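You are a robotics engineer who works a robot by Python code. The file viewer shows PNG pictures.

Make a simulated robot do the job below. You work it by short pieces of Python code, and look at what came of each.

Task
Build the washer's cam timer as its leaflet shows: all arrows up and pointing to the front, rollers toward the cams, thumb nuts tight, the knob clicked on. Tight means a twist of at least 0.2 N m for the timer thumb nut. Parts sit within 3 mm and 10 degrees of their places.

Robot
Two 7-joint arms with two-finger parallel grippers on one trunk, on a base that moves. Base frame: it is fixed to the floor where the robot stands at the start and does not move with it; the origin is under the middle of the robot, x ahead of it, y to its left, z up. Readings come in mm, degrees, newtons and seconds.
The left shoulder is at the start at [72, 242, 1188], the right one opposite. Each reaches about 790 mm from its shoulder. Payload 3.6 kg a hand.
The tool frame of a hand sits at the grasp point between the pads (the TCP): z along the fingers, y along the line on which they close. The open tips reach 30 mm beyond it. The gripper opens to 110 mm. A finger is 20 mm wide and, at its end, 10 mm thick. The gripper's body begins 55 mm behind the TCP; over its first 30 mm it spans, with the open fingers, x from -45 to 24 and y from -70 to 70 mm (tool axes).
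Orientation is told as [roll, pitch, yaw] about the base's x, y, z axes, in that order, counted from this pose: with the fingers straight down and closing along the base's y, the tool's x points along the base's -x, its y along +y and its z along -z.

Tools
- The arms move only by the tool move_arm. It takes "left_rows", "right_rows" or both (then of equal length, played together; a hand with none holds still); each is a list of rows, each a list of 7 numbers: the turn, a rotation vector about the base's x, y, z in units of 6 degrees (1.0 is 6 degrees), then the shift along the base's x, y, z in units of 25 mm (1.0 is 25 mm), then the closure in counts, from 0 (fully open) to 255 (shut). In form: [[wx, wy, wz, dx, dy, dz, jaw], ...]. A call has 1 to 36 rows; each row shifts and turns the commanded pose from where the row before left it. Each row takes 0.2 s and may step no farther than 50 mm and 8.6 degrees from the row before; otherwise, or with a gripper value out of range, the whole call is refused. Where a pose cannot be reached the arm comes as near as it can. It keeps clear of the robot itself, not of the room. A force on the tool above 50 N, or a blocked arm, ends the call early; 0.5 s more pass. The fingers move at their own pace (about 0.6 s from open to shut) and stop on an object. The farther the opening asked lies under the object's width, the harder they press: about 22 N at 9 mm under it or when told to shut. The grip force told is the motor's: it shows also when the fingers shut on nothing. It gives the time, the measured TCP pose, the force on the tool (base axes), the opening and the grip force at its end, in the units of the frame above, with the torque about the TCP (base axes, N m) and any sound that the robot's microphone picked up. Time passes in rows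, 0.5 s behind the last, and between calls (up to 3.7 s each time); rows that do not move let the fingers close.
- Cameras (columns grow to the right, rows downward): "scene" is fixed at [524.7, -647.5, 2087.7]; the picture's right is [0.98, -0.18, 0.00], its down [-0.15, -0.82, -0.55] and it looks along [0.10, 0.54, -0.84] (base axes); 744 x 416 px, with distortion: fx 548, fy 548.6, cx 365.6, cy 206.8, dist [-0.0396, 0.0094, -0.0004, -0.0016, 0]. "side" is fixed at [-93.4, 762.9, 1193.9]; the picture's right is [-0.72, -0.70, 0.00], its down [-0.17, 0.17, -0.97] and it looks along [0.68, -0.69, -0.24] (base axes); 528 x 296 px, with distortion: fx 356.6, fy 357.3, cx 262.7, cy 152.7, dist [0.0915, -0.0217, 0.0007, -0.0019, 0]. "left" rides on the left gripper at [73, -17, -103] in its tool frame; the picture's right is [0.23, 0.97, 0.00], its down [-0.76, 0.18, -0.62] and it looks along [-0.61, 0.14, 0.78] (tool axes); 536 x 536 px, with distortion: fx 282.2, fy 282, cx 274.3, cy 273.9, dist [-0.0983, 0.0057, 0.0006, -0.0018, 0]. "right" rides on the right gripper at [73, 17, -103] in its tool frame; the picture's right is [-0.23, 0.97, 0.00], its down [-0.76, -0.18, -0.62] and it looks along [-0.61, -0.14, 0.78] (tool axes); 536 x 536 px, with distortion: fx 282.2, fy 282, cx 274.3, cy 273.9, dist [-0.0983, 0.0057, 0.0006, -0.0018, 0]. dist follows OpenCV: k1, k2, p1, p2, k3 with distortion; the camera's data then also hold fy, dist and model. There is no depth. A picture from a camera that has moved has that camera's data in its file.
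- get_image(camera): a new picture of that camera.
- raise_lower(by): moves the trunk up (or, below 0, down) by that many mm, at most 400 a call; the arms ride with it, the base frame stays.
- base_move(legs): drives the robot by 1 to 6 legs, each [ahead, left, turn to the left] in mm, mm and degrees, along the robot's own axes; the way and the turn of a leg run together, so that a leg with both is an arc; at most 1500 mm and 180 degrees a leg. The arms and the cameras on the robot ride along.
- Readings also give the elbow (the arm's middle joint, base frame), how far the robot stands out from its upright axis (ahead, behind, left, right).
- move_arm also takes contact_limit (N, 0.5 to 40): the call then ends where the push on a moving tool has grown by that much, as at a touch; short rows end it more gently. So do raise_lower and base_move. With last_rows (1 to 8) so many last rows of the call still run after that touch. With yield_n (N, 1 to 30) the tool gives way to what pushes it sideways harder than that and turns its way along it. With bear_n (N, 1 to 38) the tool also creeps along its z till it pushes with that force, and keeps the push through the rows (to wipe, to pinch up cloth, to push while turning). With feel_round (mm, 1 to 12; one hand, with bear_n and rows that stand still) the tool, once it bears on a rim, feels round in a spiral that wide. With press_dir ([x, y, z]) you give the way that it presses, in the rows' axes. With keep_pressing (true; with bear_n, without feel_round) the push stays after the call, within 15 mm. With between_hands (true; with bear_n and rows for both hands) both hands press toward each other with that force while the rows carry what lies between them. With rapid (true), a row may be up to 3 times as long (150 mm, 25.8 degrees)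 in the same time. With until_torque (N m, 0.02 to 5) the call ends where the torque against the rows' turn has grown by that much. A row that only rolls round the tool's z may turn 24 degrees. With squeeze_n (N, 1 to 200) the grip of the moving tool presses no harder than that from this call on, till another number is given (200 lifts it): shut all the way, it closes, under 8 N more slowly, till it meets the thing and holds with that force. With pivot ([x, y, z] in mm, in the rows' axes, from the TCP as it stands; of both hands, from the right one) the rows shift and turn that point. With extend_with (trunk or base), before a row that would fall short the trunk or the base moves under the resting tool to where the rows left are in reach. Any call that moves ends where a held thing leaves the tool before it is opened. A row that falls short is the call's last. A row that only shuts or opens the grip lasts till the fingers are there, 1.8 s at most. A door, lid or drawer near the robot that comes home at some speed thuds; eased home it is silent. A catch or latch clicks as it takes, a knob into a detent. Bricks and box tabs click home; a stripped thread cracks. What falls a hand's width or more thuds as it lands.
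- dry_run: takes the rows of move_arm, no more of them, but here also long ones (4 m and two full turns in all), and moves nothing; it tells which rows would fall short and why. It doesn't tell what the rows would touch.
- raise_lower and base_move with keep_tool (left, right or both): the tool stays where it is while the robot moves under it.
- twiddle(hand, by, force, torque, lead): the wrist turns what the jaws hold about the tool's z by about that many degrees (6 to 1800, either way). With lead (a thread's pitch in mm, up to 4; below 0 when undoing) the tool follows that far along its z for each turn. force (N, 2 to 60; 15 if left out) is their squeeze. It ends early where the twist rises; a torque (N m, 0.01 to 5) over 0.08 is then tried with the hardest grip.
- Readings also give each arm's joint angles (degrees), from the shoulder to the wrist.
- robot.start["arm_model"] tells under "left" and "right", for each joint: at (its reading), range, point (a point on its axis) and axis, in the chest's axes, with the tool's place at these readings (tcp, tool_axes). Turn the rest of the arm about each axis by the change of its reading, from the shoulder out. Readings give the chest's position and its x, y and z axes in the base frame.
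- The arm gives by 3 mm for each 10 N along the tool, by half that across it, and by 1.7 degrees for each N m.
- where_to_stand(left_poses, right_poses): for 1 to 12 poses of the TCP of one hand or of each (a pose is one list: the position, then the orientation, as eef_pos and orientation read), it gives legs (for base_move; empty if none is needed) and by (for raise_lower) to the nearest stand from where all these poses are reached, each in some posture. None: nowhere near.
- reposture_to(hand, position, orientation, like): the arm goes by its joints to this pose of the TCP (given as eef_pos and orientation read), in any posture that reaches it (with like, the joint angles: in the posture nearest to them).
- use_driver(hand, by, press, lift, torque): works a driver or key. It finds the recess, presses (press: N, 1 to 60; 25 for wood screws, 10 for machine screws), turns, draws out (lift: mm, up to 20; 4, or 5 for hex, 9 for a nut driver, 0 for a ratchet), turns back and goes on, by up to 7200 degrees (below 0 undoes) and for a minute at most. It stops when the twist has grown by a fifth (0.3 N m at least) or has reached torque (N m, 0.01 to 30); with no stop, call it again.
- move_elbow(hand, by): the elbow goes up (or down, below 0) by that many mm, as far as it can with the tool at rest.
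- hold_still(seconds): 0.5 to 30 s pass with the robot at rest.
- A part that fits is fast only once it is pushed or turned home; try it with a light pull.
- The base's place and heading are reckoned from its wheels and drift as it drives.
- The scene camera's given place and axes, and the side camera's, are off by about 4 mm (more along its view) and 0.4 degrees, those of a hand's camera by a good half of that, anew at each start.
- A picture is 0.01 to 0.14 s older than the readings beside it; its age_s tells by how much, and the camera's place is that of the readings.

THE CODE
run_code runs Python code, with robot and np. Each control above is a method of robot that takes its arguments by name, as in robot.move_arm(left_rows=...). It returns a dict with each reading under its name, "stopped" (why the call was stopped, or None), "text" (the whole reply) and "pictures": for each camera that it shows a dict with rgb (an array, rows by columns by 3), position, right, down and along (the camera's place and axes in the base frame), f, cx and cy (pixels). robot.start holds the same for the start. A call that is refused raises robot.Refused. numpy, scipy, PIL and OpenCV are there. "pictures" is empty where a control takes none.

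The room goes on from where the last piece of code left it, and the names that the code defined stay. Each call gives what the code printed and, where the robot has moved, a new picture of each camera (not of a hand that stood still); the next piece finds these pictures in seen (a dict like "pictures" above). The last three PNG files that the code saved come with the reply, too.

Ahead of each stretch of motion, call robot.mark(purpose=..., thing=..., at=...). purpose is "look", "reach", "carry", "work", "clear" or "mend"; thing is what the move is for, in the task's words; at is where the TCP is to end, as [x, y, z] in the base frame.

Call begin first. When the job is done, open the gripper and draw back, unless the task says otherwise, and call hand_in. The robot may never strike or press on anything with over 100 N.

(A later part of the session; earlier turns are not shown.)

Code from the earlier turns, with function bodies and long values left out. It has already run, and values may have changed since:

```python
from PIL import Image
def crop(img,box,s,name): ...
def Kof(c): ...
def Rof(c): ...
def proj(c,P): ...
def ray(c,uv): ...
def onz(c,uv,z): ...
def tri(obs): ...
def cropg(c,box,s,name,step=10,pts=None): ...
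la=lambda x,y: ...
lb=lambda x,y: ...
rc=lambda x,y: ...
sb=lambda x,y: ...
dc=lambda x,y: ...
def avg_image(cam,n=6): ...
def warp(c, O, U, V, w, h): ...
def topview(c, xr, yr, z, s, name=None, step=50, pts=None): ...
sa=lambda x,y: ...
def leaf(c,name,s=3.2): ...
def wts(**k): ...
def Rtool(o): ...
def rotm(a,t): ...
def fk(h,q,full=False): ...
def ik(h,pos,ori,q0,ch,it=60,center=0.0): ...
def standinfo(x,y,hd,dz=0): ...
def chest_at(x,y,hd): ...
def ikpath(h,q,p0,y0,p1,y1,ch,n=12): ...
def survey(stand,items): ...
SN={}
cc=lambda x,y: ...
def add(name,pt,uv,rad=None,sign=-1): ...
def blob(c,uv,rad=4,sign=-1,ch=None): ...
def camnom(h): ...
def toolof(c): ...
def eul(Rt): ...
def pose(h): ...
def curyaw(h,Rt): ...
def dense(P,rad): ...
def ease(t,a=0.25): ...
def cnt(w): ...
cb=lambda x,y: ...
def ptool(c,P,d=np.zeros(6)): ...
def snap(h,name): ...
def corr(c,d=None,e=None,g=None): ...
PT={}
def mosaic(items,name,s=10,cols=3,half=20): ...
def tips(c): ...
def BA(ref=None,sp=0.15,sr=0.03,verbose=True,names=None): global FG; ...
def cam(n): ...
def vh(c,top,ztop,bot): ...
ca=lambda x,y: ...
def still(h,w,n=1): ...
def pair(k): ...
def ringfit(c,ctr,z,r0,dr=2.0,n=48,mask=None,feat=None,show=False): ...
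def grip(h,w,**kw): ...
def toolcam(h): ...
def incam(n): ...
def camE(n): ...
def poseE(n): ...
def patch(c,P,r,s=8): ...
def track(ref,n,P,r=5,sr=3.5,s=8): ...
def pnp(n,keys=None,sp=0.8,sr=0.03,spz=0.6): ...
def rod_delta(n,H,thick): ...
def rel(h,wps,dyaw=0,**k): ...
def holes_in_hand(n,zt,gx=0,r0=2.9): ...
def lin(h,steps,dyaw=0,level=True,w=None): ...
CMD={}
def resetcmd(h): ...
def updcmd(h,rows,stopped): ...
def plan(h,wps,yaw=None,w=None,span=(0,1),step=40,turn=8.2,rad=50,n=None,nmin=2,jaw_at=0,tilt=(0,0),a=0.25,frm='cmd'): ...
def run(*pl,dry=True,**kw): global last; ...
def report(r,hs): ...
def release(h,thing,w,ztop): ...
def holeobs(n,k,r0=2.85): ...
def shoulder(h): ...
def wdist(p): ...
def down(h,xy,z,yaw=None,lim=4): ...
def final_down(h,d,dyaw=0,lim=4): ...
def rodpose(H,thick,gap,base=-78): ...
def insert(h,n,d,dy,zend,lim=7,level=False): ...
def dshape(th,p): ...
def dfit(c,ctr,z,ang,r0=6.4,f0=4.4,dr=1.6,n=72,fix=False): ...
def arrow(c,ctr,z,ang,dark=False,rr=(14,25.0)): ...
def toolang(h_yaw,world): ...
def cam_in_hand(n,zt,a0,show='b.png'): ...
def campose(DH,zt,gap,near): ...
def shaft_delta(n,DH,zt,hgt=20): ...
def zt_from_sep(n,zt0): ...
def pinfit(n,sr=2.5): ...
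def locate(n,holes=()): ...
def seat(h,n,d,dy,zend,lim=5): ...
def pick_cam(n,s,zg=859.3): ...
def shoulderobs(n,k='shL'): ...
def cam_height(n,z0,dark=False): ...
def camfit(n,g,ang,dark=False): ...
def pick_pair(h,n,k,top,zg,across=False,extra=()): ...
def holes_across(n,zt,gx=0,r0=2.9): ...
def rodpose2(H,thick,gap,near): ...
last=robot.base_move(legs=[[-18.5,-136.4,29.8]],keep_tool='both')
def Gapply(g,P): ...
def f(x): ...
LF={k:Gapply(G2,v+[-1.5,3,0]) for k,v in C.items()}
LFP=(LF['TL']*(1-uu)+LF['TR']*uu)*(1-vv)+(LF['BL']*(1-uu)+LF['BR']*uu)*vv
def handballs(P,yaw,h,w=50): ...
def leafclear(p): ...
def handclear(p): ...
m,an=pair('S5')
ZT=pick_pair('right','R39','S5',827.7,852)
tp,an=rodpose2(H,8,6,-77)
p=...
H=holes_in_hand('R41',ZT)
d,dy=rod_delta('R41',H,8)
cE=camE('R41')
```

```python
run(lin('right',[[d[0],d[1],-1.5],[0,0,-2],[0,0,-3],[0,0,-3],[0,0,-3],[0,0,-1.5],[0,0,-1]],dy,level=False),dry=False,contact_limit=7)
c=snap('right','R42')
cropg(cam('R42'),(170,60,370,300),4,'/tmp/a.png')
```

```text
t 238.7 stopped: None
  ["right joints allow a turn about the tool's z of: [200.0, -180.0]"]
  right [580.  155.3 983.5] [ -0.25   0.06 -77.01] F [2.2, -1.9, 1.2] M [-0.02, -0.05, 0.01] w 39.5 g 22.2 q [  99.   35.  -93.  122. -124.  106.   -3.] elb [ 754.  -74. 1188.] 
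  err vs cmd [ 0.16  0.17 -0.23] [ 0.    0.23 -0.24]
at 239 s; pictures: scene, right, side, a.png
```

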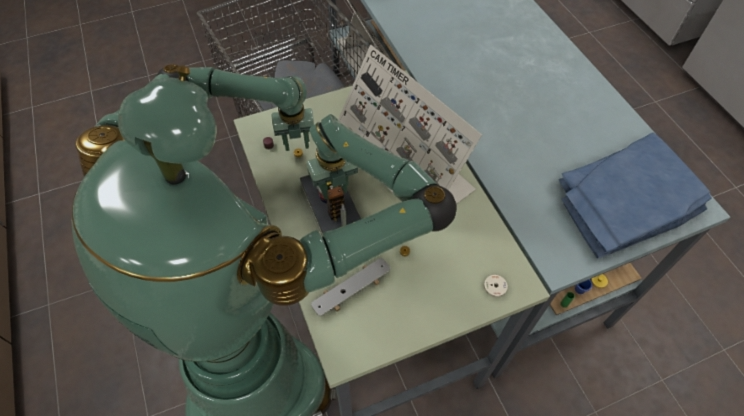

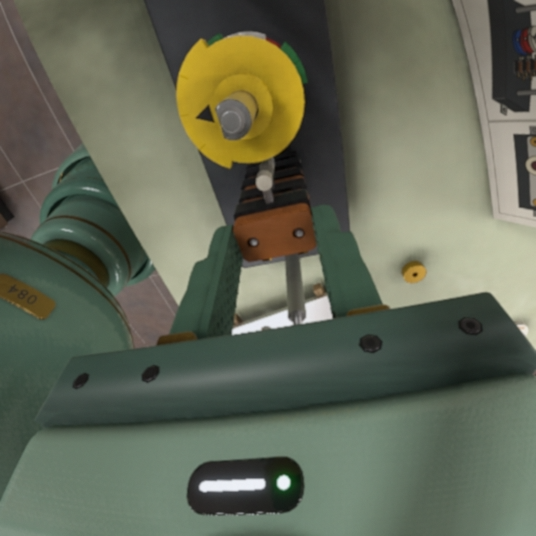

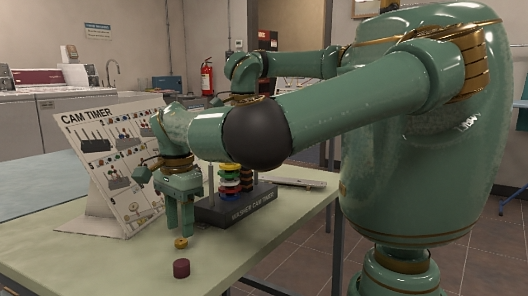

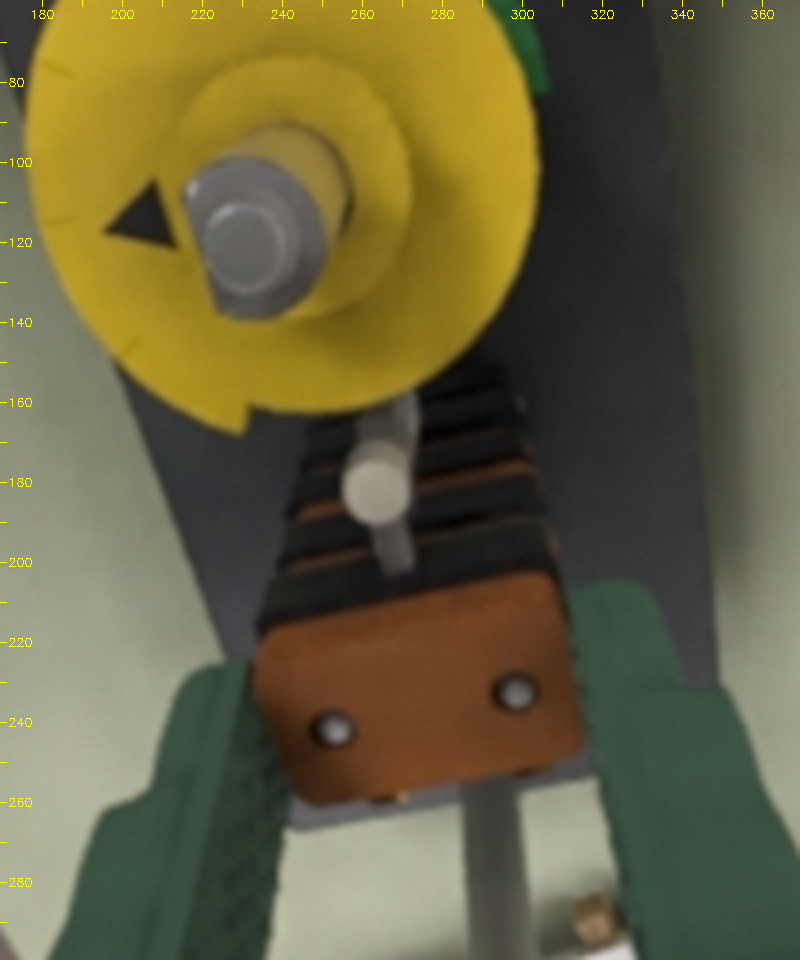

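```python
print(last['text'])
print(shoulder('right'),shoulder('left'))
print([ (n,SN[n]['stand'],SN[n]['tcp'].round().tolist(),SN[n]['ori'].round()[2]) for n in SN if SN[n].get('stand')==2])
```

```text
time: 238.7
left_eef_pos: [498.3, 403.9, 886.0]
left_orientation: [-0.2, 0.1, -89.6]
left_ft_force: [0.4, 0.0, -0.2]
left_moment: [0.02, -0.01, -0.02]
left_width: 45.5
left_grasp_force: 0.1
left_joint angles: [82.0, 26.9, -86.7, 88.3, 107.8, -103.5, -42.2]
left_elbow: [213.5, 447.7, 1103.7]
right_eef_pos: [580.6, 155.8, 982.8]
right_orientation: [-0.1, 0.1, -77.0]
right_ft_force: [2.2, -1.9, 1.2]
right_moment: [-0.02, -0.05, 0.01]
right_width: 39.5
right_grasp_force: 22.2
right_joint angles: [98.9, 35.2, -93.0, 121.8, -124.4, 105.8, -3.3]
right_elbow: [753.9, -74.3, 1188.4]
right joints allow a turn about the tool's z of: [200.0, -180.0]
trunk travel left (down, up): [-304.0, 459.0]
robot x, y, heading: [227.6, -51.4, 46.5]
stands out: [577.0, 303.0, 422.0, 459.0]
chest position: [268.1, -13.3, 1188.1]
chest axes: [[0.6804, 0.7182, -0.1459], [-0.7259, 0.6878, 0.0002], [0.1005, 0.1058, 0.9893]]
stops so far: 1, the hardest at 68 N
[ 456.70185 -165.65884 1185.43365] [ 105.80179  166.82368 1185.53033]
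[('R30', 2, [580.0, 156.0, 1036.0], np.float64(-167.0)), ('L31', 2, [536.0, 407.0, 1039.0], np.float64(-99.0)), ('R31', 2, [942.0, 54.0, 884.0], np.float64(165.0)), ('R32', 2, [940.0, 54.0, 859.0], np.float64(165.0)), ('R33', 2, [566.0, 216.0, 1036.0], np.float64(-71.0)), ('R34', 2, [566.0, 218.0, 1036.0], np.float64(-71.0)), ('R35', 2, [828.0, -102.0, 884.0], np.float64(-12.0)), ('R36', 2, [825.0, -100.0, 860.0], np.float64(-12.0)), ('R37', 2, [566.0, 218.0, 1038.0], np.float64(-164.0)), ('R38', 2, [566.0, 214.0, 1037.0], np.float64(-165.0)), ('R39', 2, [1012.0, -80.0, 870.0], np.float64(-170.0)), ('L32', 2, [564.0, 382.0, 869.0], np.float64(-107.0)), ('L33', 2, [562.0, 387.0, 853.0], np.float64(-107.0)), ('L34', 2, [580.0, 156.0, 999.0], np.float64(-77.0)), ('L35', 2, [580.0, 156.0, 1035.0], np.float64(-77.0)), ('L36', 2, [498.0, 404.0, 886.0], np.float64(-90.0)), ('R40', 2, [1010.0, -81.0, 852.0], np.float64(-166.0)), ('R41', 2, [584.0, 158.0, 1000.0], np.float64(-77.0)), ('R42', 2, [581.0, 156.0, 983.0], np.float64(-77.0))]
at 239 s; pictures: none, as the robot has not moved
```

```python
P_=lambda x,y,z,yaw:[x,y,z,0,0,yaw]
base=[P_(580.3,-53.7,856,27),P_(580.3,-53.7,900,27),P_(573,204,1030,-77),P_(573,204,990,-77),P_(743.6,32,850,-77),P_(594.6,99.7,990,-77)]
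wts(right_poses=base)
base2=[P_(580.3,-53.7,856,-153),P_(580.3,-53.7,900,-153),P_(573,204,1030,103),P_(573,204,990,103)]
wts(right_poses=base2)
for y in (-200,-170,-140,-104,-70,-40):
    print(y);wts(right_poses=base+[P_(951,-101,852,y),P_(567.7,216.5,995,y+27)])
```

```text
legs: []
by: 100.0
legs: []
by: 100.0
-200
legs: [[-75.0, -75.0, 0.0]]
by: 0.0
-170
legs: [[-75.0, -75.0, 0.0]]
by: 0.0
-140
legs: [[-75.0, -75.0, 0.0]]
by: 0.0
-104
legs: [[-75.0, -75.0, 0.0]]
by: 0.0
-70
legs: [[75.0, 0.0, 0.0], [0.0, 0.0, -15.0]]
by: 100.0
-40
legs: [[75.0, 0.0, 0.0], [0.0, 0.0, -15.0]]
by: 100.0
at 239 s; pictures: scene, side
```

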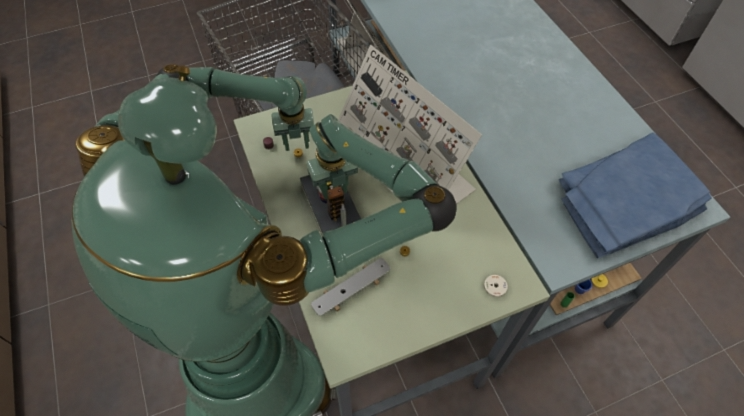

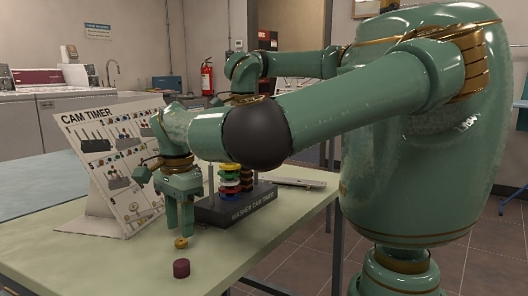

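```python
release('right','spacer',58,1035)
c=snap('right','R43')
robot.mark(purpose='reach',thing='top plate',at=[580.3,-53.7,856])
last=robot.raise_lower(by=100,keep_tool='both')
report(last,['left','right']);print(last['text'])
resetcmd('left');resetcmd('right')
print(shoulder('right'),shoulder('left'))
c=snap('right','R44')
```

```text
t 240.0 stopped: None
  ["right joints allow a turn about the tool's z of: [210.0, -170.0]"]
  right [ 579.04  154.36 1036.36] [ -0.2    0.08 -76.97] F [-0.2, 0.3, 0.0] M [-0.01, 0.02, 0.0] w 57.2 g 0.1 q [ 105.   35.  -89.  122. -119.  111.   -6.] elb [ 753.  -77. 1218.] 
  err vs cmd [-0.82 -0.8   1.36] [ 0.03  0.16 -0.18]
t 242.1 stopped: None
  left [497.8  403.78 884.55] [ -0.32   0.04 -89.55] F [-0.8, 0.6, -0.2] M [0.02, 0.01, -0.01] w 45.5 g 0.1 q [ 67.  19. -86.  69.  95. -91. -58.] elb [ 218.  397. 1152.] 
  right [ 579.38  154.38 1033.89] [ -0.25  -0.01 -76.97] F [0.2, 0.3, -0.5] M [0.0, -0.01, -0.02] w 57.2 g 0.0 q [  90.   34.  -98.  115. -127.   99.   -5.] elb [ 733.  -83. 1265.] 
time: 242.1
left_eef_pos: [496.4, 403.8, 884.3]
left_orientation: [-0.3, 0.1, -89.6]
left_ft_force: [-0.8, 0.6, -0.2]
left_moment: [0.02, 0.01, -0.01]
left_width: 45.5
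left_grasp_force: 0.1
left_joint angles: [67.4, 19.2, -86.1, 68.6, 95.1, -91.4, -57.8]
left_elbow: [218.4, 397.4, 1152.5]
right_eef_pos: [578.7, 155.4, 1034.0]
right_orientation: [-0.1, 0.0, -77.0]
right_ft_force: [0.2, 0.3, -0.5]
right_moment: [0.0, -0.01, -0.02]
right_width: 57.2
right_grasp_force: 0.0
right_joint angles: [90.2, 33.5, -97.7, 114.9, -127.3, 99.0, -4.8]
right_elbow: [733.2, -83.4, 1265.4]
trunk travel left (down, up): [-404.0, 359.0]
robot x, y, heading: [227.6, -51.4, 46.6]
stands out: [576.0, 303.0, 385.0, 453.0]
chest position: [247.6, -31.8, 1290.3]
chest axes: [[0.6859, 0.7241, -0.0717], [-0.726, 0.6877, 0.0001], [0.0493, 0.052, 0.9974]]
stops so far: 1, the hardest at 68 N
[ 436.32193 -184.03156 1289.0915 ] [  85.37353  148.40262 1289.13984]
at 242 s; pictures: scene, right, side
```

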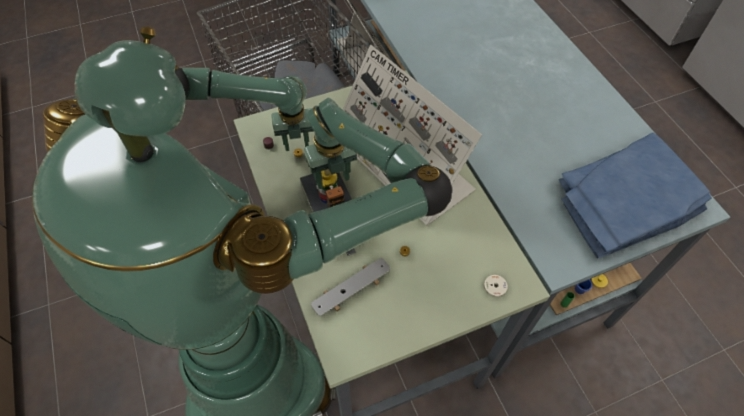

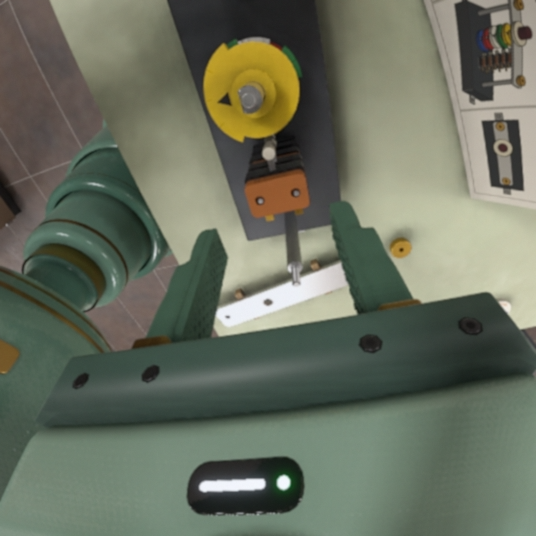

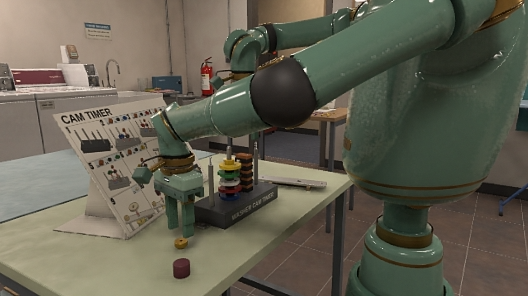

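```python
for n in ['R43','R44']:
    locate(n)
    for k in ['rodF','rodB','nutR','plm','pla','postR']:
        print(k,proj(camE(n),PT[k])[0].round(1))
cE=camE('R44')
cropg(cE,(200,150,430,340),5,'/tmp/a.png',pts=proj(cE,np.array([PT[k] for k in ['rodF','rodB','nutR','plm','pla','postR']]+[[594.6,99.8,962]])))
gp=np.array([580.3,-53.7,856])
p=plan('right',[[585,60,1040],[581,-45,1000],[gp[0],gp[1],940],[gp[0],gp[1],876]],yaw=27,rad=60,span=(0.05,0.9),step=40)
print(p['n'],wdist(p),leafclear(p),handclear(p))
print(np.c_[p['P'],p['Y']].round(0))
print(robot.dry_run(right_rows=p['rows'])['text'])
```

```text
pin [-0.51 -0.73] 0.56
R43 E [ 0.49  0.71 -0.06  0.   -0.   -0.  ] {'shaft': [0.0, -0.0]}
rodF [260.3 199.3]
rodB [295.8 191.3]
nutR [400.7 247.6]
plm [268.4 301.1]
pla [228.2 315.9]
postR [296.3 281.9]
pin [ 0.15 -0.96] 0.5
R44 E [-0.15  0.94 -0.04  0.    0.   -0.  ] {'shaft': [-0.0, -0.0]}
rodF [260.7 201. ]
rodB [296.5 193. ]
nutR [401.7 248.6]
plm [268.7 302.1]
pla [228.3 316.8]
postR [296.9 284.3]
18 (231, 373) 212 116
[[ 579.  154. 1034.  -77.]
 [ 580.  152. 1034.  -77.]
 [ 580.  144. 1035.  -75.]
 [ 581.  131. 1035.  -69.]
 [ 582.  112. 1037.  -61.]
 [ 583.   89. 1037.  -53.]
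 [ 584.   65. 1034.  -45.]
 [ 584.   42. 1030.  -37.]
 [ 583.   19. 1024.  -29.]
 [ 583.   -4. 1015.  -21.]
 [ 582.  -25. 1004.  -13.]
 [ 581.  -42.  988.   -5.]
 [ 581.  -50.  965.    3.]
 [ 580.  -52.  942.   11.]
 [ 580.  -53.  918.   19.]
 [ 580.  -54.  900.   24.]
 [ 580.  -54.  887.   27.]
 [ 580.  -54.  879.   27.]
 [ 580.  -54.  876.   27.]]
right hand would fall short: row 10, 11 (row 10: joint 4 at its end (1 is at the shoulder); short by 17.0 mm and 5.0 degrees; another posture of the arm reaches the last pose; with extend_with the robot looks for a place from which the rows are in reach)
at 242 s; pictures: scene, side, a.png
```

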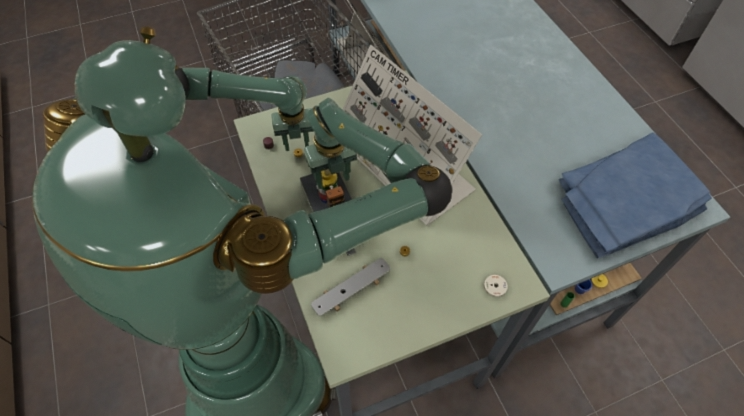

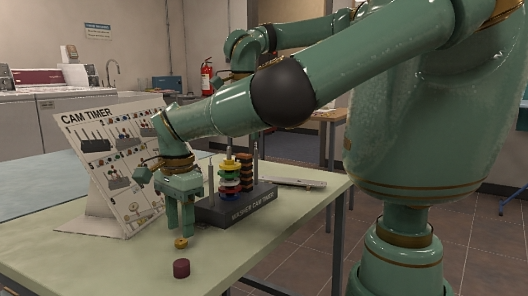

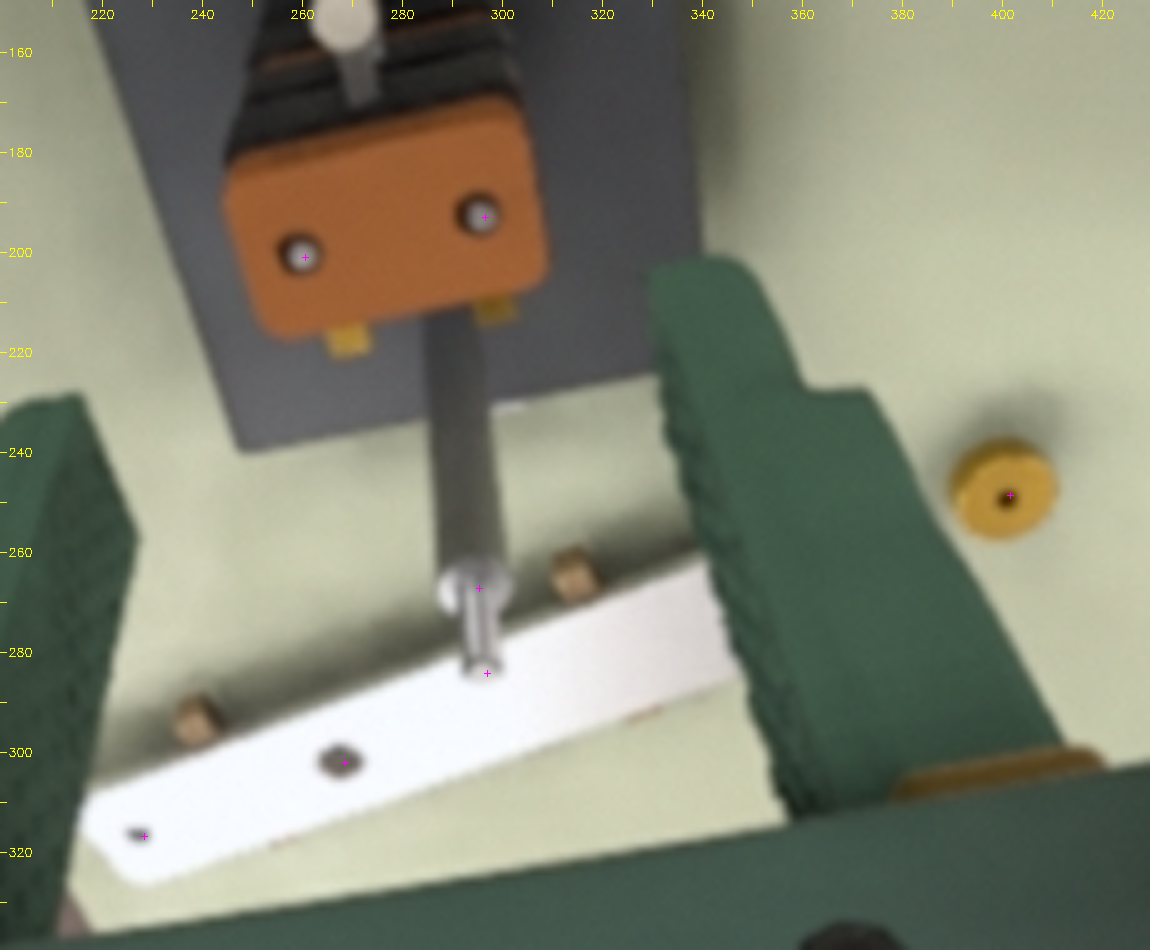

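```python
def timerpts():
    o=[]
    for k,top,r in [('shL',982,6),('postR',982,6),('shaft',993,6)]:
        for z in np.arange(860,top+1,4.0): o.append([PT[k][0],PT[k][1],min(z,top-r/2),r if (z<962 or k=='shaft') else 3])
    for k in ['rodF','rodB']:
        for z in np.arange(860,950,8.0): o.append([PT[k][0],PT[k][1],z,12])
    return np.array(o)
def timerclear(p,w=58,extra=None):
    T=timerpts();out=[]
    Ps=np.array([p['P'][i]+(p['P'][i+1]-p['P'][i])*f for i in range(len(p['P'])-1) for f in (0,.33,.66)]+[p['P'][-1]])
    Ys=np.array([p['Y'][i]+(p['Y'][i+1]-p['Y'][i])*f for i in range(len(p['P'])-1) for f in (0,.33,.66)]+[p['Y'][-1]])
    for P,y in zip(Ps,Ys):
        if extra is None: c,r=handballs(P,y,p['h'],w)
        else: c=P+extra@Rtool([0,0,y]).T;r=np.zeros(len(c))
        out.append((np.linalg.norm(c[:,None]-T[None,:,:3],axis=2)-r[:,None]-T[None,:,3]).min())
    return np.round(out[::3]).astype(int),round(min(out))
p=plan('right',[[640,70,1042],[630,-15,965],[gp[0]+2,gp[1]+1,910],[gp[0],gp[1],876]],yaw=27,rad=60,span=(0.03,0.9),step=40)
print(p['n'],wdist(p),leafclear(p),handclear(p),timerclear(p))
print(np.c_[p['P'],p['Y']].round(0))
print(robot.dry_run(right_rows=p['rows'])['text'])
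```

```text
18 (276, 373) 208 116 (array([45, 46, 47, 40, 29, 29, 43, 51, 51, 53, 56, 61, 57, 61, 71, 78, 81, 82, 82]), 27)
[[ 579.  154. 1034.  -77.]
 [ 581.  152. 1034.  -77.]
 [ 585.  146. 1035.  -73.]
 [ 593.  135. 1036.  -67.]
 [ 604.  120. 1037.  -59.]
 [ 616.  101. 1038.  -51.]
 [ 627.   80. 1034.  -43.]
 [ 633.   59. 1026.  -36.]
 [ 636.   39. 1013.  -28.]
 [ 634.   21.  998.  -20.]
 [ 630.    5.  982.  -12.]
 [ 624.  -11.  965.   -4.]
 [ 615.  -25.  949.    3.]
 [ 602.  -37.  933.   11.]
 [ 590.  -46.  915.   19.]
 [ 583.  -52.  899.   25.]
 [ 581.  -53.  886.   27.]
 [ 580.  -54.  879.   27.]
 [ 580.  -54.  876.   27.]]
every row is in reach
at 242 s; pictures: scene, side
```

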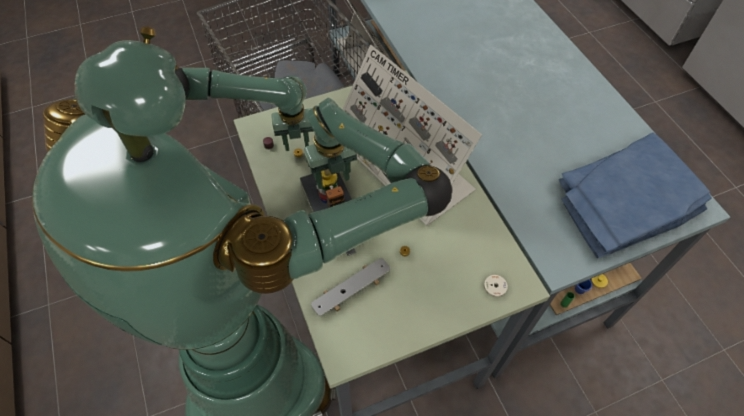

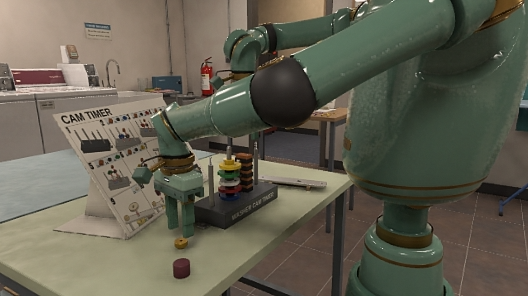

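```python
run(p,dry=False)
c=snap('right','R45')
cc=cam('R45')
cropg(cc,(100,0,436,360),3,'/tmp/a.png',pts=proj(cc,np.array([PT[k] for k in ['plm','pla','plb']])))
```

```text
t 246.0 stopped: None
  ["right joints allow a turn about the tool's z of: [280.0, -90.0]"]
  right [579.86 -55.21 875.77] [ 0.02  0.17 26.9 ] F [0.5, 0.6, 0.1] M [0.01, -0.02, 0.02] w 57.2 g 0.0 q [  79.   59. -129.  133. -156.   72.  -92.] elb [ 738. -240. 1220.] 
  err vs cmd [-0.44 -1.51 -0.23] [-0.06  0.17 -0.1 ]
at 246 s; pictures: scene, right, side, a.png
```

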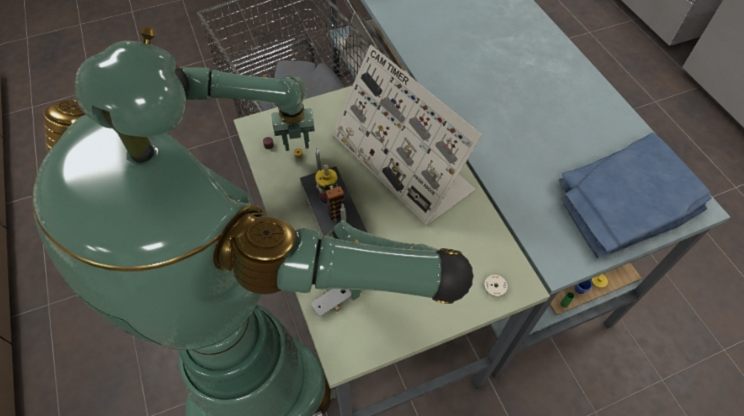

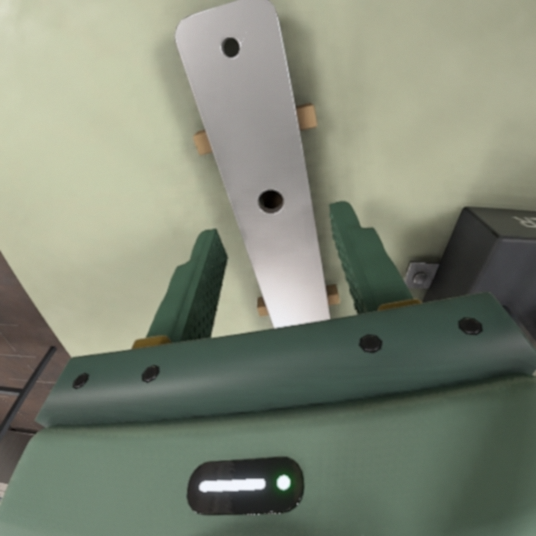

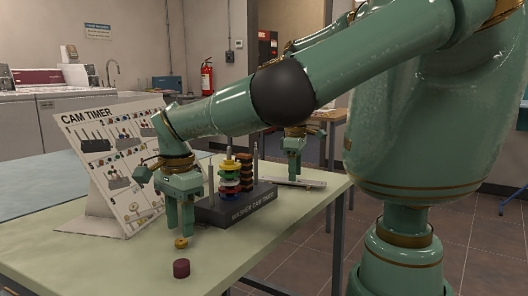

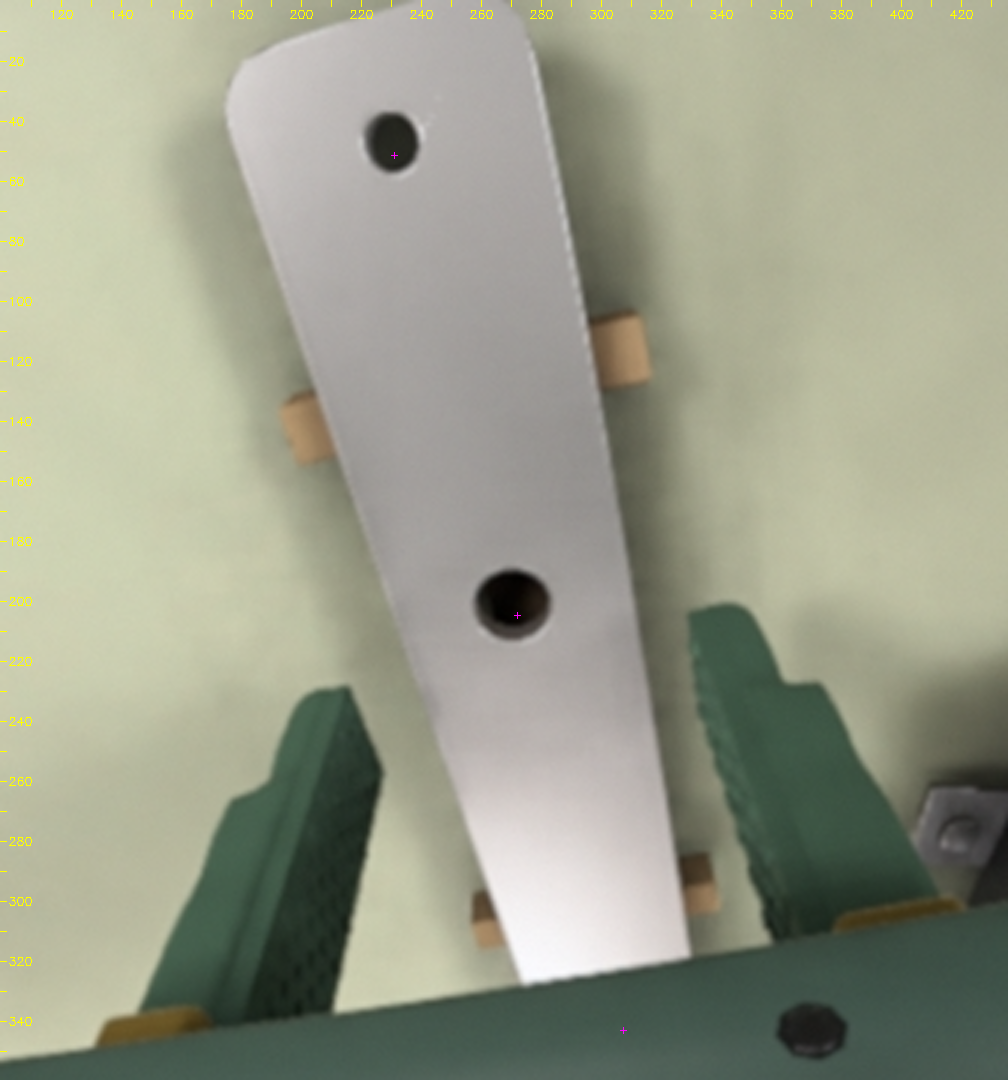

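```python
cc=cam('R45')
for z in (836,837.1,838):
    a=onz(cc,[230.5,47],z);m=onz(cc,[270.5,201],z)
    sa,ea,Ea=ringfit(cc,a,z,4.2,1.5);sm,em,Em=ringfit(cc,m,z,7,1.5)
    print(z,sa.round(2),round(ea,2),sm.round(2),round(em,2),np.linalg.norm(sa[:2]-sm[:2]).round(2),np.degrees(np.arctan2(*(sm-sa)[[1,0]])).round(2))
mosaic([(cc,[230.5,47],Ea),(cc,[270.5,201],Em)],'/tmp/a.png',s=12,half=20,cols=2)
im=warp(cc,[*(np.array([568,-60])+130*np.array([np.cos(np.radians(206.8)),np.sin(np.radians(206.8))])+40*np.array([np.cos(np.radians(116.8)),np.sin(np.radians(116.8))])),837.1],np.array([np.cos(np.radians(26.8)),np.sin(np.radians(26.8)),0])/5,-np.array([np.cos(np.radians(116.8)),np.sin(np.radians(116.8)),0])/5,1200,400)
Image.fromarray(im).save('/tmp/b.png')
```

```text
836 [504.6  -91.89   3.59] 0.03 [567.75 -60.53   6.62] 0.05 70.51 26.41
837.1 [504.62 -91.74   3.56] 0.02 [567.27 -60.64   6.56] 0.05 69.95 26.4
838 [504.63 -91.63   3.54] 0.01 [566.88 -60.72   6.52] 0.05 69.5 26.4
at 246 s; pictures: a.png, b.png
```

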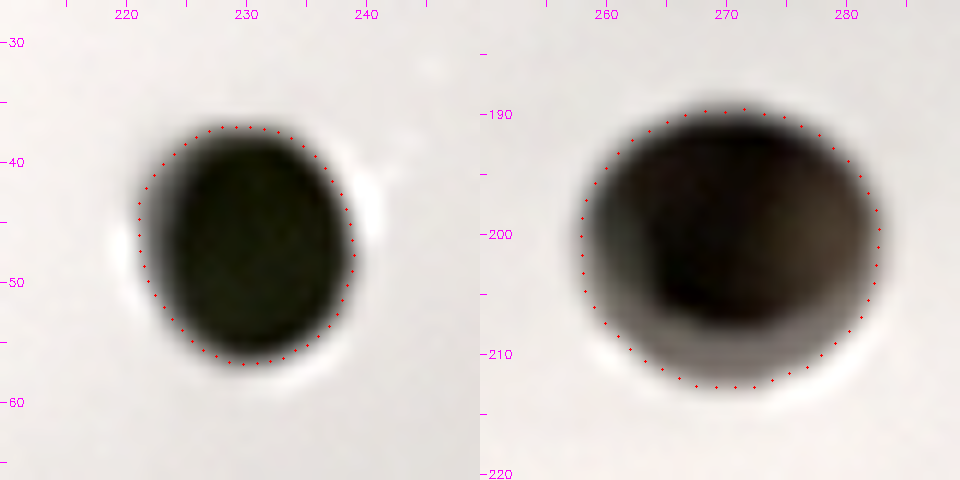

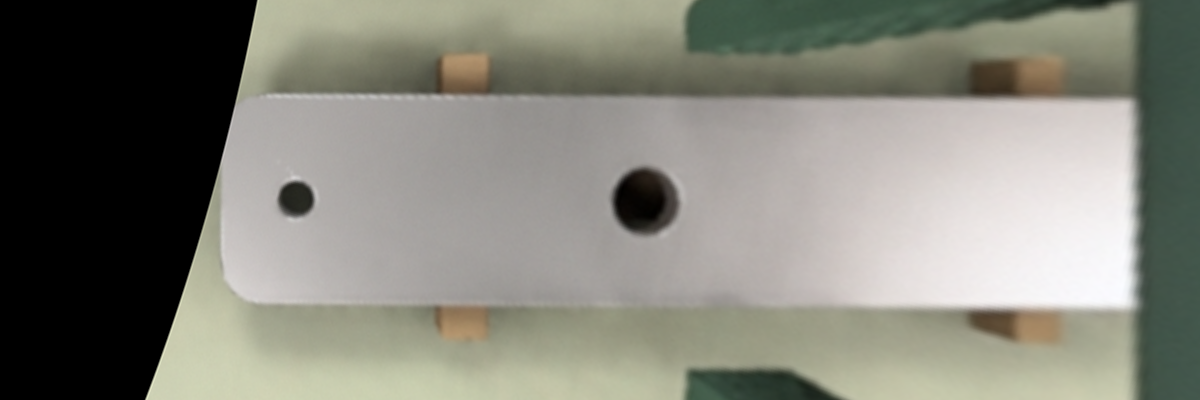

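```python
PT['pla']=np.array([504.62,-91.74,837.1]);PT['plm']=np.array([567.27,-60.64,837.1])
u=np.array([np.cos(np.radians(26.4)),np.sin(np.radians(26.4)),0]);g=PT['plm']+14*u
pt,Rt=poseE('R45')
robot.mark(purpose='reach',thing='top plate',at=[float(g[0]),float(g[1]),857])
final_down('right',[g[0]-pt[0],g[1]-pt[1],857-pt[2]],26.4-eul(Rt)[2])
z=pose('right')[0][2]
assert last['stopped'] is None and 854.5<z<859.5
grip('right',26)
c=snap('right','R46')
ci=incam('R46')
def plate_in_hand(n,zt):
    ci=incam(n)
    for it in range(3):
        a=onz(ci,blob(ci,proj(ci,[84,0,zt])[0],12),zt);m=onz(ci,blob(ci,proj(ci,[14,0,zt])[0],16),zt)
        sa,ea,Ea=ringfit(ci,a,zt,3.56,1.5);sm,em,Em=ringfit(ci,m,zt,6.56,1.5)
        sep=np.linalg.norm(sa[:2]-sm[:2]);print(round(zt,2),sa.round(2),round(ea,2),sm.round(2),round(em,2),sep.round(2))
        cz=ci['position'][2]
        if it<2: zt=cz+(zt-cz)*70/sep
    return np.array([sa[0],sa[1],zt]),np.array([sm[0],sm[1],zt])
A,M=plate_in_hand('R46',pose('right')[0][2]-837.1)
```

```text
t 247.5 stopped: None
  ["right joints allow a turn about the tool's z of: [280.0, -90.0]"]
  right [578.84 -52.8  858.65] [ 0.09  0.1  26.85] F [0.4, -0.1, 0.6] M [0.03, -0.01, 0.05] w 57.2 g 0.0 q [  76.   58. -128.  130. -157.   70.  -90.] elb [ 736. -230. 1214.] 
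  err vs cmd [-1.19  0.86  1.53] [0.06 0.04 0.4 ]
t 248.1 stopped: None
  ["right joints allow a turn about the tool's z of: [280.0, -90.0]"]
  right [579.16 -52.5  858.31] [ 0.15  0.12 26.87] F [-0.3, 0.5, 0.1] M [0.02, 0.01, -0.02] w 41.9 g 22.0 q [  76.   58. -128.  130. -157.   70.  -90.] elb [ 736. -232. 1212.] [-0.23, 0.16, 0.47]
  err vs cmd [-0.48  0.88  0.68] [0.09 0.07 0.29]
21.21 [83.93  0.71  3.63] 0.05 [13.29  0.1   6.68] 0.05 70.65
20.09 [83.84  0.85  3.6 ] 0.0 [13.84  0.25  6.61] 0.05 70.0
20.09 [83.84  0.85  3.6 ] 0.0 [13.84  0.25  6.61] 0.05 70.01
at 248 s; pictures: scene, right, side
```

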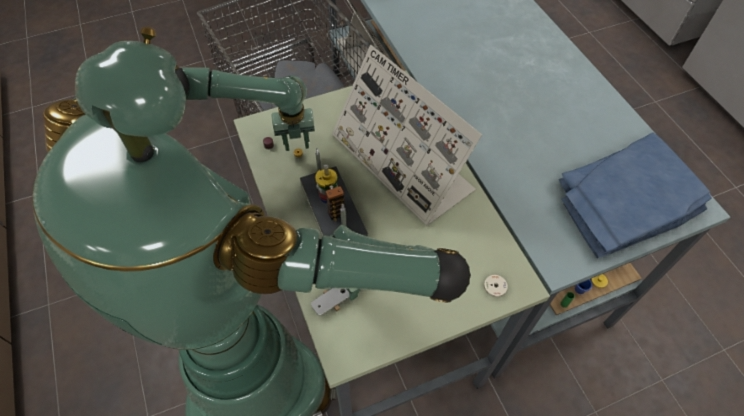

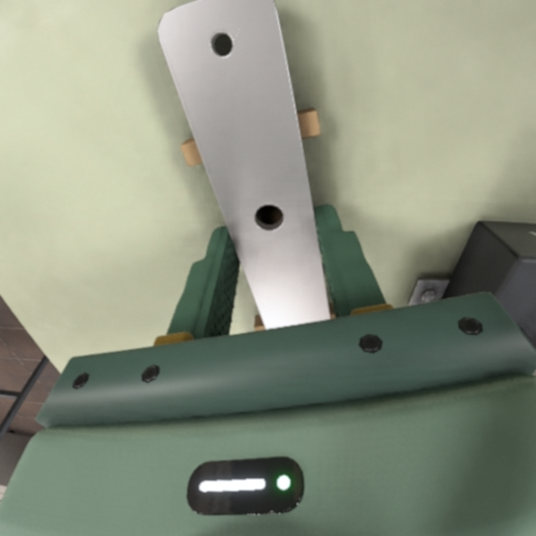

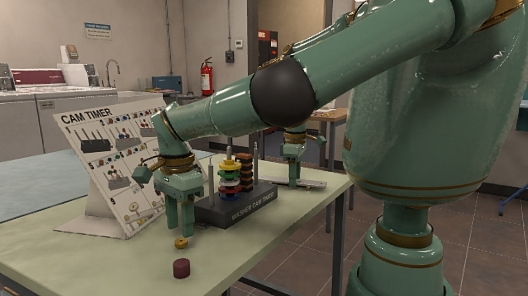

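```python
AX=np.degrees(np.arctan2(*(PT['shL']-PT['postR'])[[1,0]]));print('axis',AX,np.degrees(np.arctan2(*(PT['shL']-PT['shaft'])[[1,0]])),np.degrees(np.arctan2(*(PT['shaft']-PT['postR'])[[1,0]])))
def platepose(A,M,zb):
    an=AX-180+np.degrees(np.arctan2(*(A-M)[[1,0]]))
    Rt=Rtool([0,0,an]);return np.array([*PT['shaft'][:2],zb])-Rt@(M+[0,0,5.2]),an
tp,an=platepose(A,M,997.5);print(tp,an)
Rt=Rtool([0,0,an]);print(tp+Rt@A,tp+Rt@M,tp+Rt@(M+(M-A)*120/70))
PLP=np.array([[x,y,26] for x in np.linspace(-121,99,23) for y in (-21,0,21)])
p0=CMD['right'][0]
p=plan('right',[[p0[0],p0[1],905],[655,-25,985],[665,50,1050],[600,175,1050],[tp[0],tp[1],1048],tp],yaw=an,rad=50,span=(0.15,0.85),step=36)
print(p['n'],wdist(p),leafclear(p),handclear(p),timerclear(p,42),timerclear(p,extra=PLP))
print(min(np.linalg.norm((P+PLP@Rtool([0,0,y]).T)[:,None]-LFP[None],axis=2).min() for P,y in zip(p['P'],p['Y'])))
print(np.c_[p['P'],p['Y']].round(0))
print(robot.dry_run(right_rows=p['rows'])['text'])
```

```text
axis 102.92929379334697 102.89311486057788 102.95039251745028
[ 570.68198629  202.95069673 1022.79154945] -76.57941099892092
[ 552.05178825  284.70113662 1002.7       ] [ 567.71547811  216.47019806 1002.7       ] [ 594.56751787   99.50287482 1002.7       ]
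22 (276, 416) 192 68 (array([81, 81, 81, 81, 78, 73, 67, 71, 82, 87, 84, 81, 78, 61, 43, 38, 48, 49, 35, 28, 20, 17, 16]), 16) (array([107, 106, 105, 104, 105, 110, 114, 111,  97,  73,  46,  26,  35,  41,  42,  29,  29,  28,  29,  22,  11,   4,   2]), 2)
159.5802814207417
[[ 580.  -53.  858.   27.]
 [ 580.  -53.  860.   27.]
 [ 580.  -53.  867.   27.]
 [ 580.  -53.  880.   27.]
 [ 584.  -52.  896.   26.]
 [ 594.  -48.  916.   22.]
 [ 609.  -42.  936.   14.]
 [ 627.  -35.  955.    7.]
 [ 642.  -25.  975.   -1.]
 [ 653.  -11.  995.   -9.]
 [ 659.    8. 1013.  -17.]
 [ 661.   29. 1030.  -25.]
 [ 658.   52. 1042.  -33.]
 [ 650.   77. 1049.  -41.]
 [ 638.  101. 1050.  -49.]
 [ 626.  125. 1050.  -57.]
 [ 613.  149. 1050.  -64.]
 [ 599.  172. 1050.  -72.]
 [ 586.  189. 1049.  -76.]
 [ 574.  200. 1044.  -77.]
 [ 571.  203. 1033.  -77.]
 [ 571.  203. 1025.  -77.]
 [ 571.  203. 1023.  -77.]]
every row is in reach
at 248 s; pictures: scene, side
```

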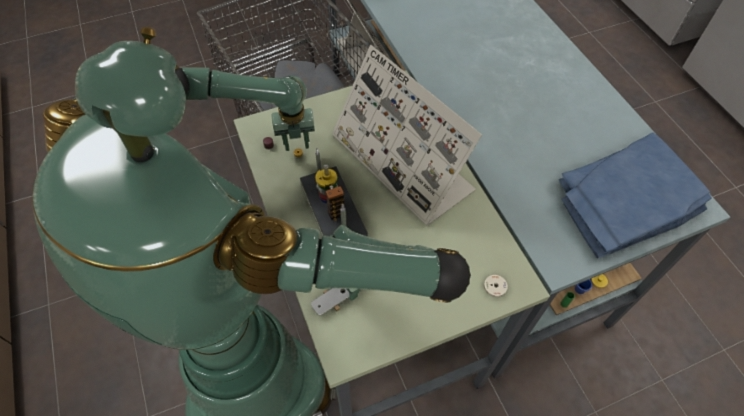

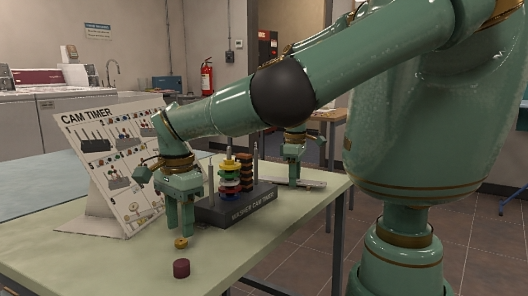

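```python
s_=robot.get_image(camera='side')['pictures']['side']
cropg(s_,(255,150,345,200),10,'/tmp/a.png')
print(LF)
best=[]
for n,c in SN.items():
    try:
        if c.get('stand')!=2: continue
        cc=cam(n);uv=proj(cc,LFP);fr=((LFP-cc['position'])@cc['along']>0)&(uv[:,0]>0)&(uv[:,0]<536)&(uv[:,1]>0)&(uv[:,1]<330)
        best.append((round(fr.mean(),2),n))
    except Exception as e: pass
print(sorted(best)[::-1]); print(list(SN))
cropg(cam('R44'),(410,0,536,220),5,'/tmp/b.png')
```

```text
{'TL': array([ 741.22927677,  534.97203557, 1085.16690237]), 'TR': array([ 949.46470407,  169.00968045, 1088.18716011]), 'BL': array([613.55742538, 458.76700965, 821.70567868]), 'BR': array([820.70198631,  98.65684386, 823.57341226])}
[(np.float64(0.44), 'L31'), (np.float64(0.28), 'L35'), (np.float64(0.25), 'R34'), (np.float64(0.24), 'R33'), (np.float64(0.21), 'L34'), (np.float64(0.14), 'R44'), (np.float64(0.14), 'R43'), (np.float64(0.1), 'R41'), (np.float64(0.1), 'L32'), (np.float64(0.08), 'R42'), (np.float64(0.08), 'R38'), (np.float64(0.08), 'R37'), (np.float64(0.08), 'L33'), (np.float64(0.07), 'R30'), (np.float64(0.06), 'L36'), (np.float64(0.0), 'R46'), (np.float64(0.0), 'R45'), (np.float64(0.0), 'R40'), (np.float64(0.0), 'R39'), (np.float64(0.0), 'R36'), (np.float64(0.0), 'R35'), (np.float64(0.0), 'R32'), (np.float64(0.0), 'R31')]
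['L1', 'R1', 'L2', 'R2', 'L0', 'R0', 'L3', 'L4', 'L5', 'L6', 'L7', 'L8', 'L9', 'L10', 'L11', 'L12', 'L13', 'L14', 'L15', 'L16', 'L17', 'R3', 'R4', 'R5', 'R6', 'R7', 'R8', 'R9', 'R10', 'R11', 'R12', 'R13', 'R14', 'R16', 'R17', 'R18', 'R19', 'R20', 'R21', 'R22', 'R23', 'R24', 'R25', 'L18', 'L19', 'L20', 'L21', 'L22', 'L23', 'L24', 'L25', 'L26', 'L27', 'L28', 'L29', 'L30', 'R26', 'R27', 'R28', 'R29', 'R30', 'L31', 'R31', 'R32', 'R33', 'R34', 'R35', 'R36', 'R37', 'R38', 'R39', 'L32', 'L33', 'L34', 'L35', 'L36', 'R40', 'R41', 'R42', 'R43', 'R44', 'R45', 'R46']
at 248 s; pictures: a.png, b.png
```

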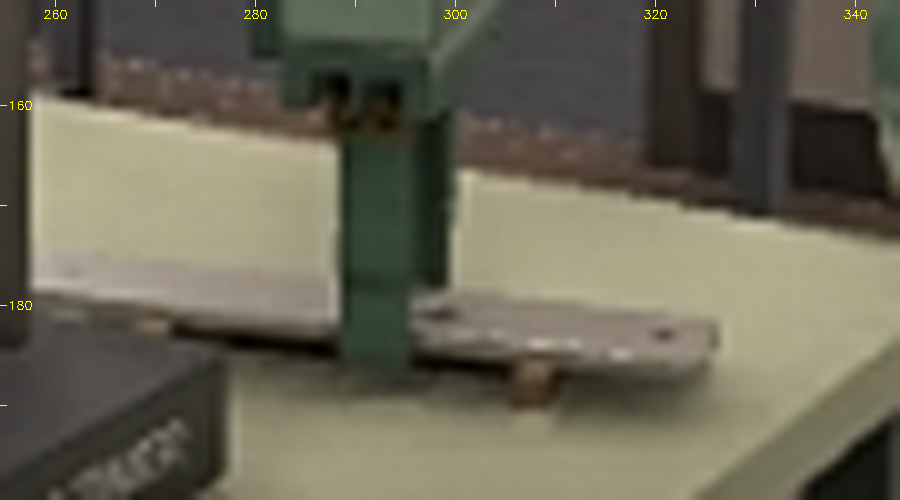

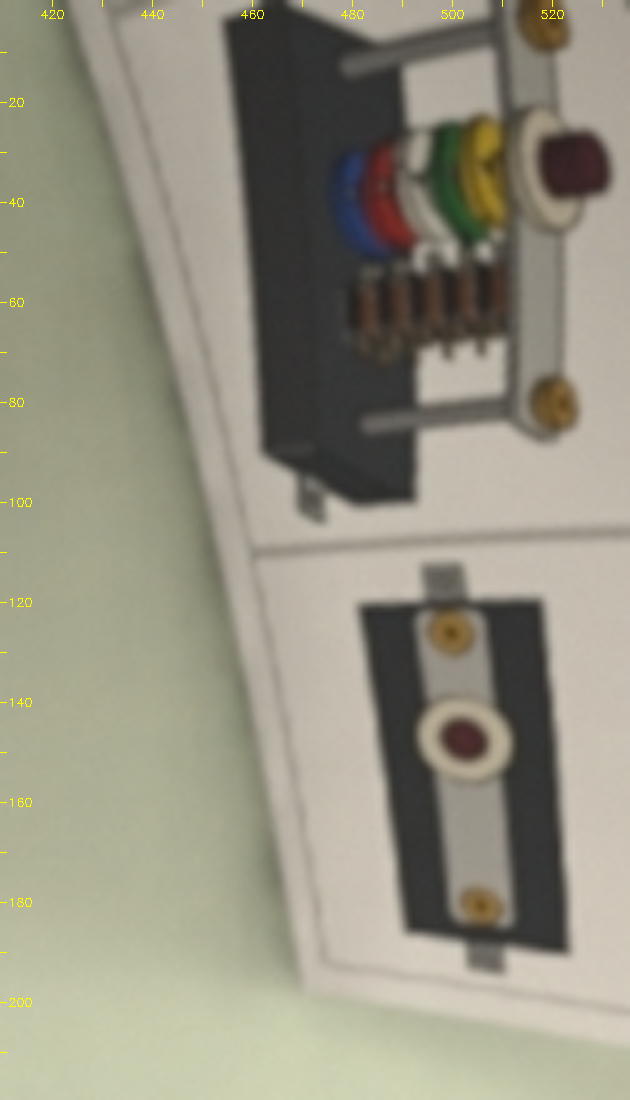

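```python
robot.mark(purpose='carry',thing='top plate',at=[float(tp[0]),float(tp[1]),987.3])
run(p,dry=False)
c=snap('right','R47')
A,M=plate_in_hand('R47',20.1)
cc=cam('R47')
cropg(cc,(140,0,400,300),4,'/tmp/a.png',pts=proj(cc,np.array([PT['shaft'],[*PT['shL'][:2],982],PT['nutR']])))
```

```text
t 252.9 stopped: None
  ["right joints allow a turn about the tool's z of: [200.0, -170.0]"]
  right [ 569.08  204.23 1023.6 ] [  0.28   0.17 -76.32] F [-0.2, 0.1, -1.7] M [0.02, 0.01, 0.02] w 41.9 g 21.7 q [  88.   25.  -96.  104. -129.   99.   -8.] elb [ 714.  -46. 1258.] 
  err vs cmd [-1.6   1.28  0.8 ] [ 0.24 -0.23  0.26]
20.1 [83.74  0.86  3.63] 0.05 [13.85  0.2   6.71] 0.09 69.89
20.29 [83.75  0.84  3.64] 0.05 [13.76  0.18  6.72] 0.1 70.0
20.29 [83.75  0.84  3.64] 0.05 [13.75  0.17  6.73] 0.1 70.0
at 253 s; pictures: scene, right, side, a.png
```

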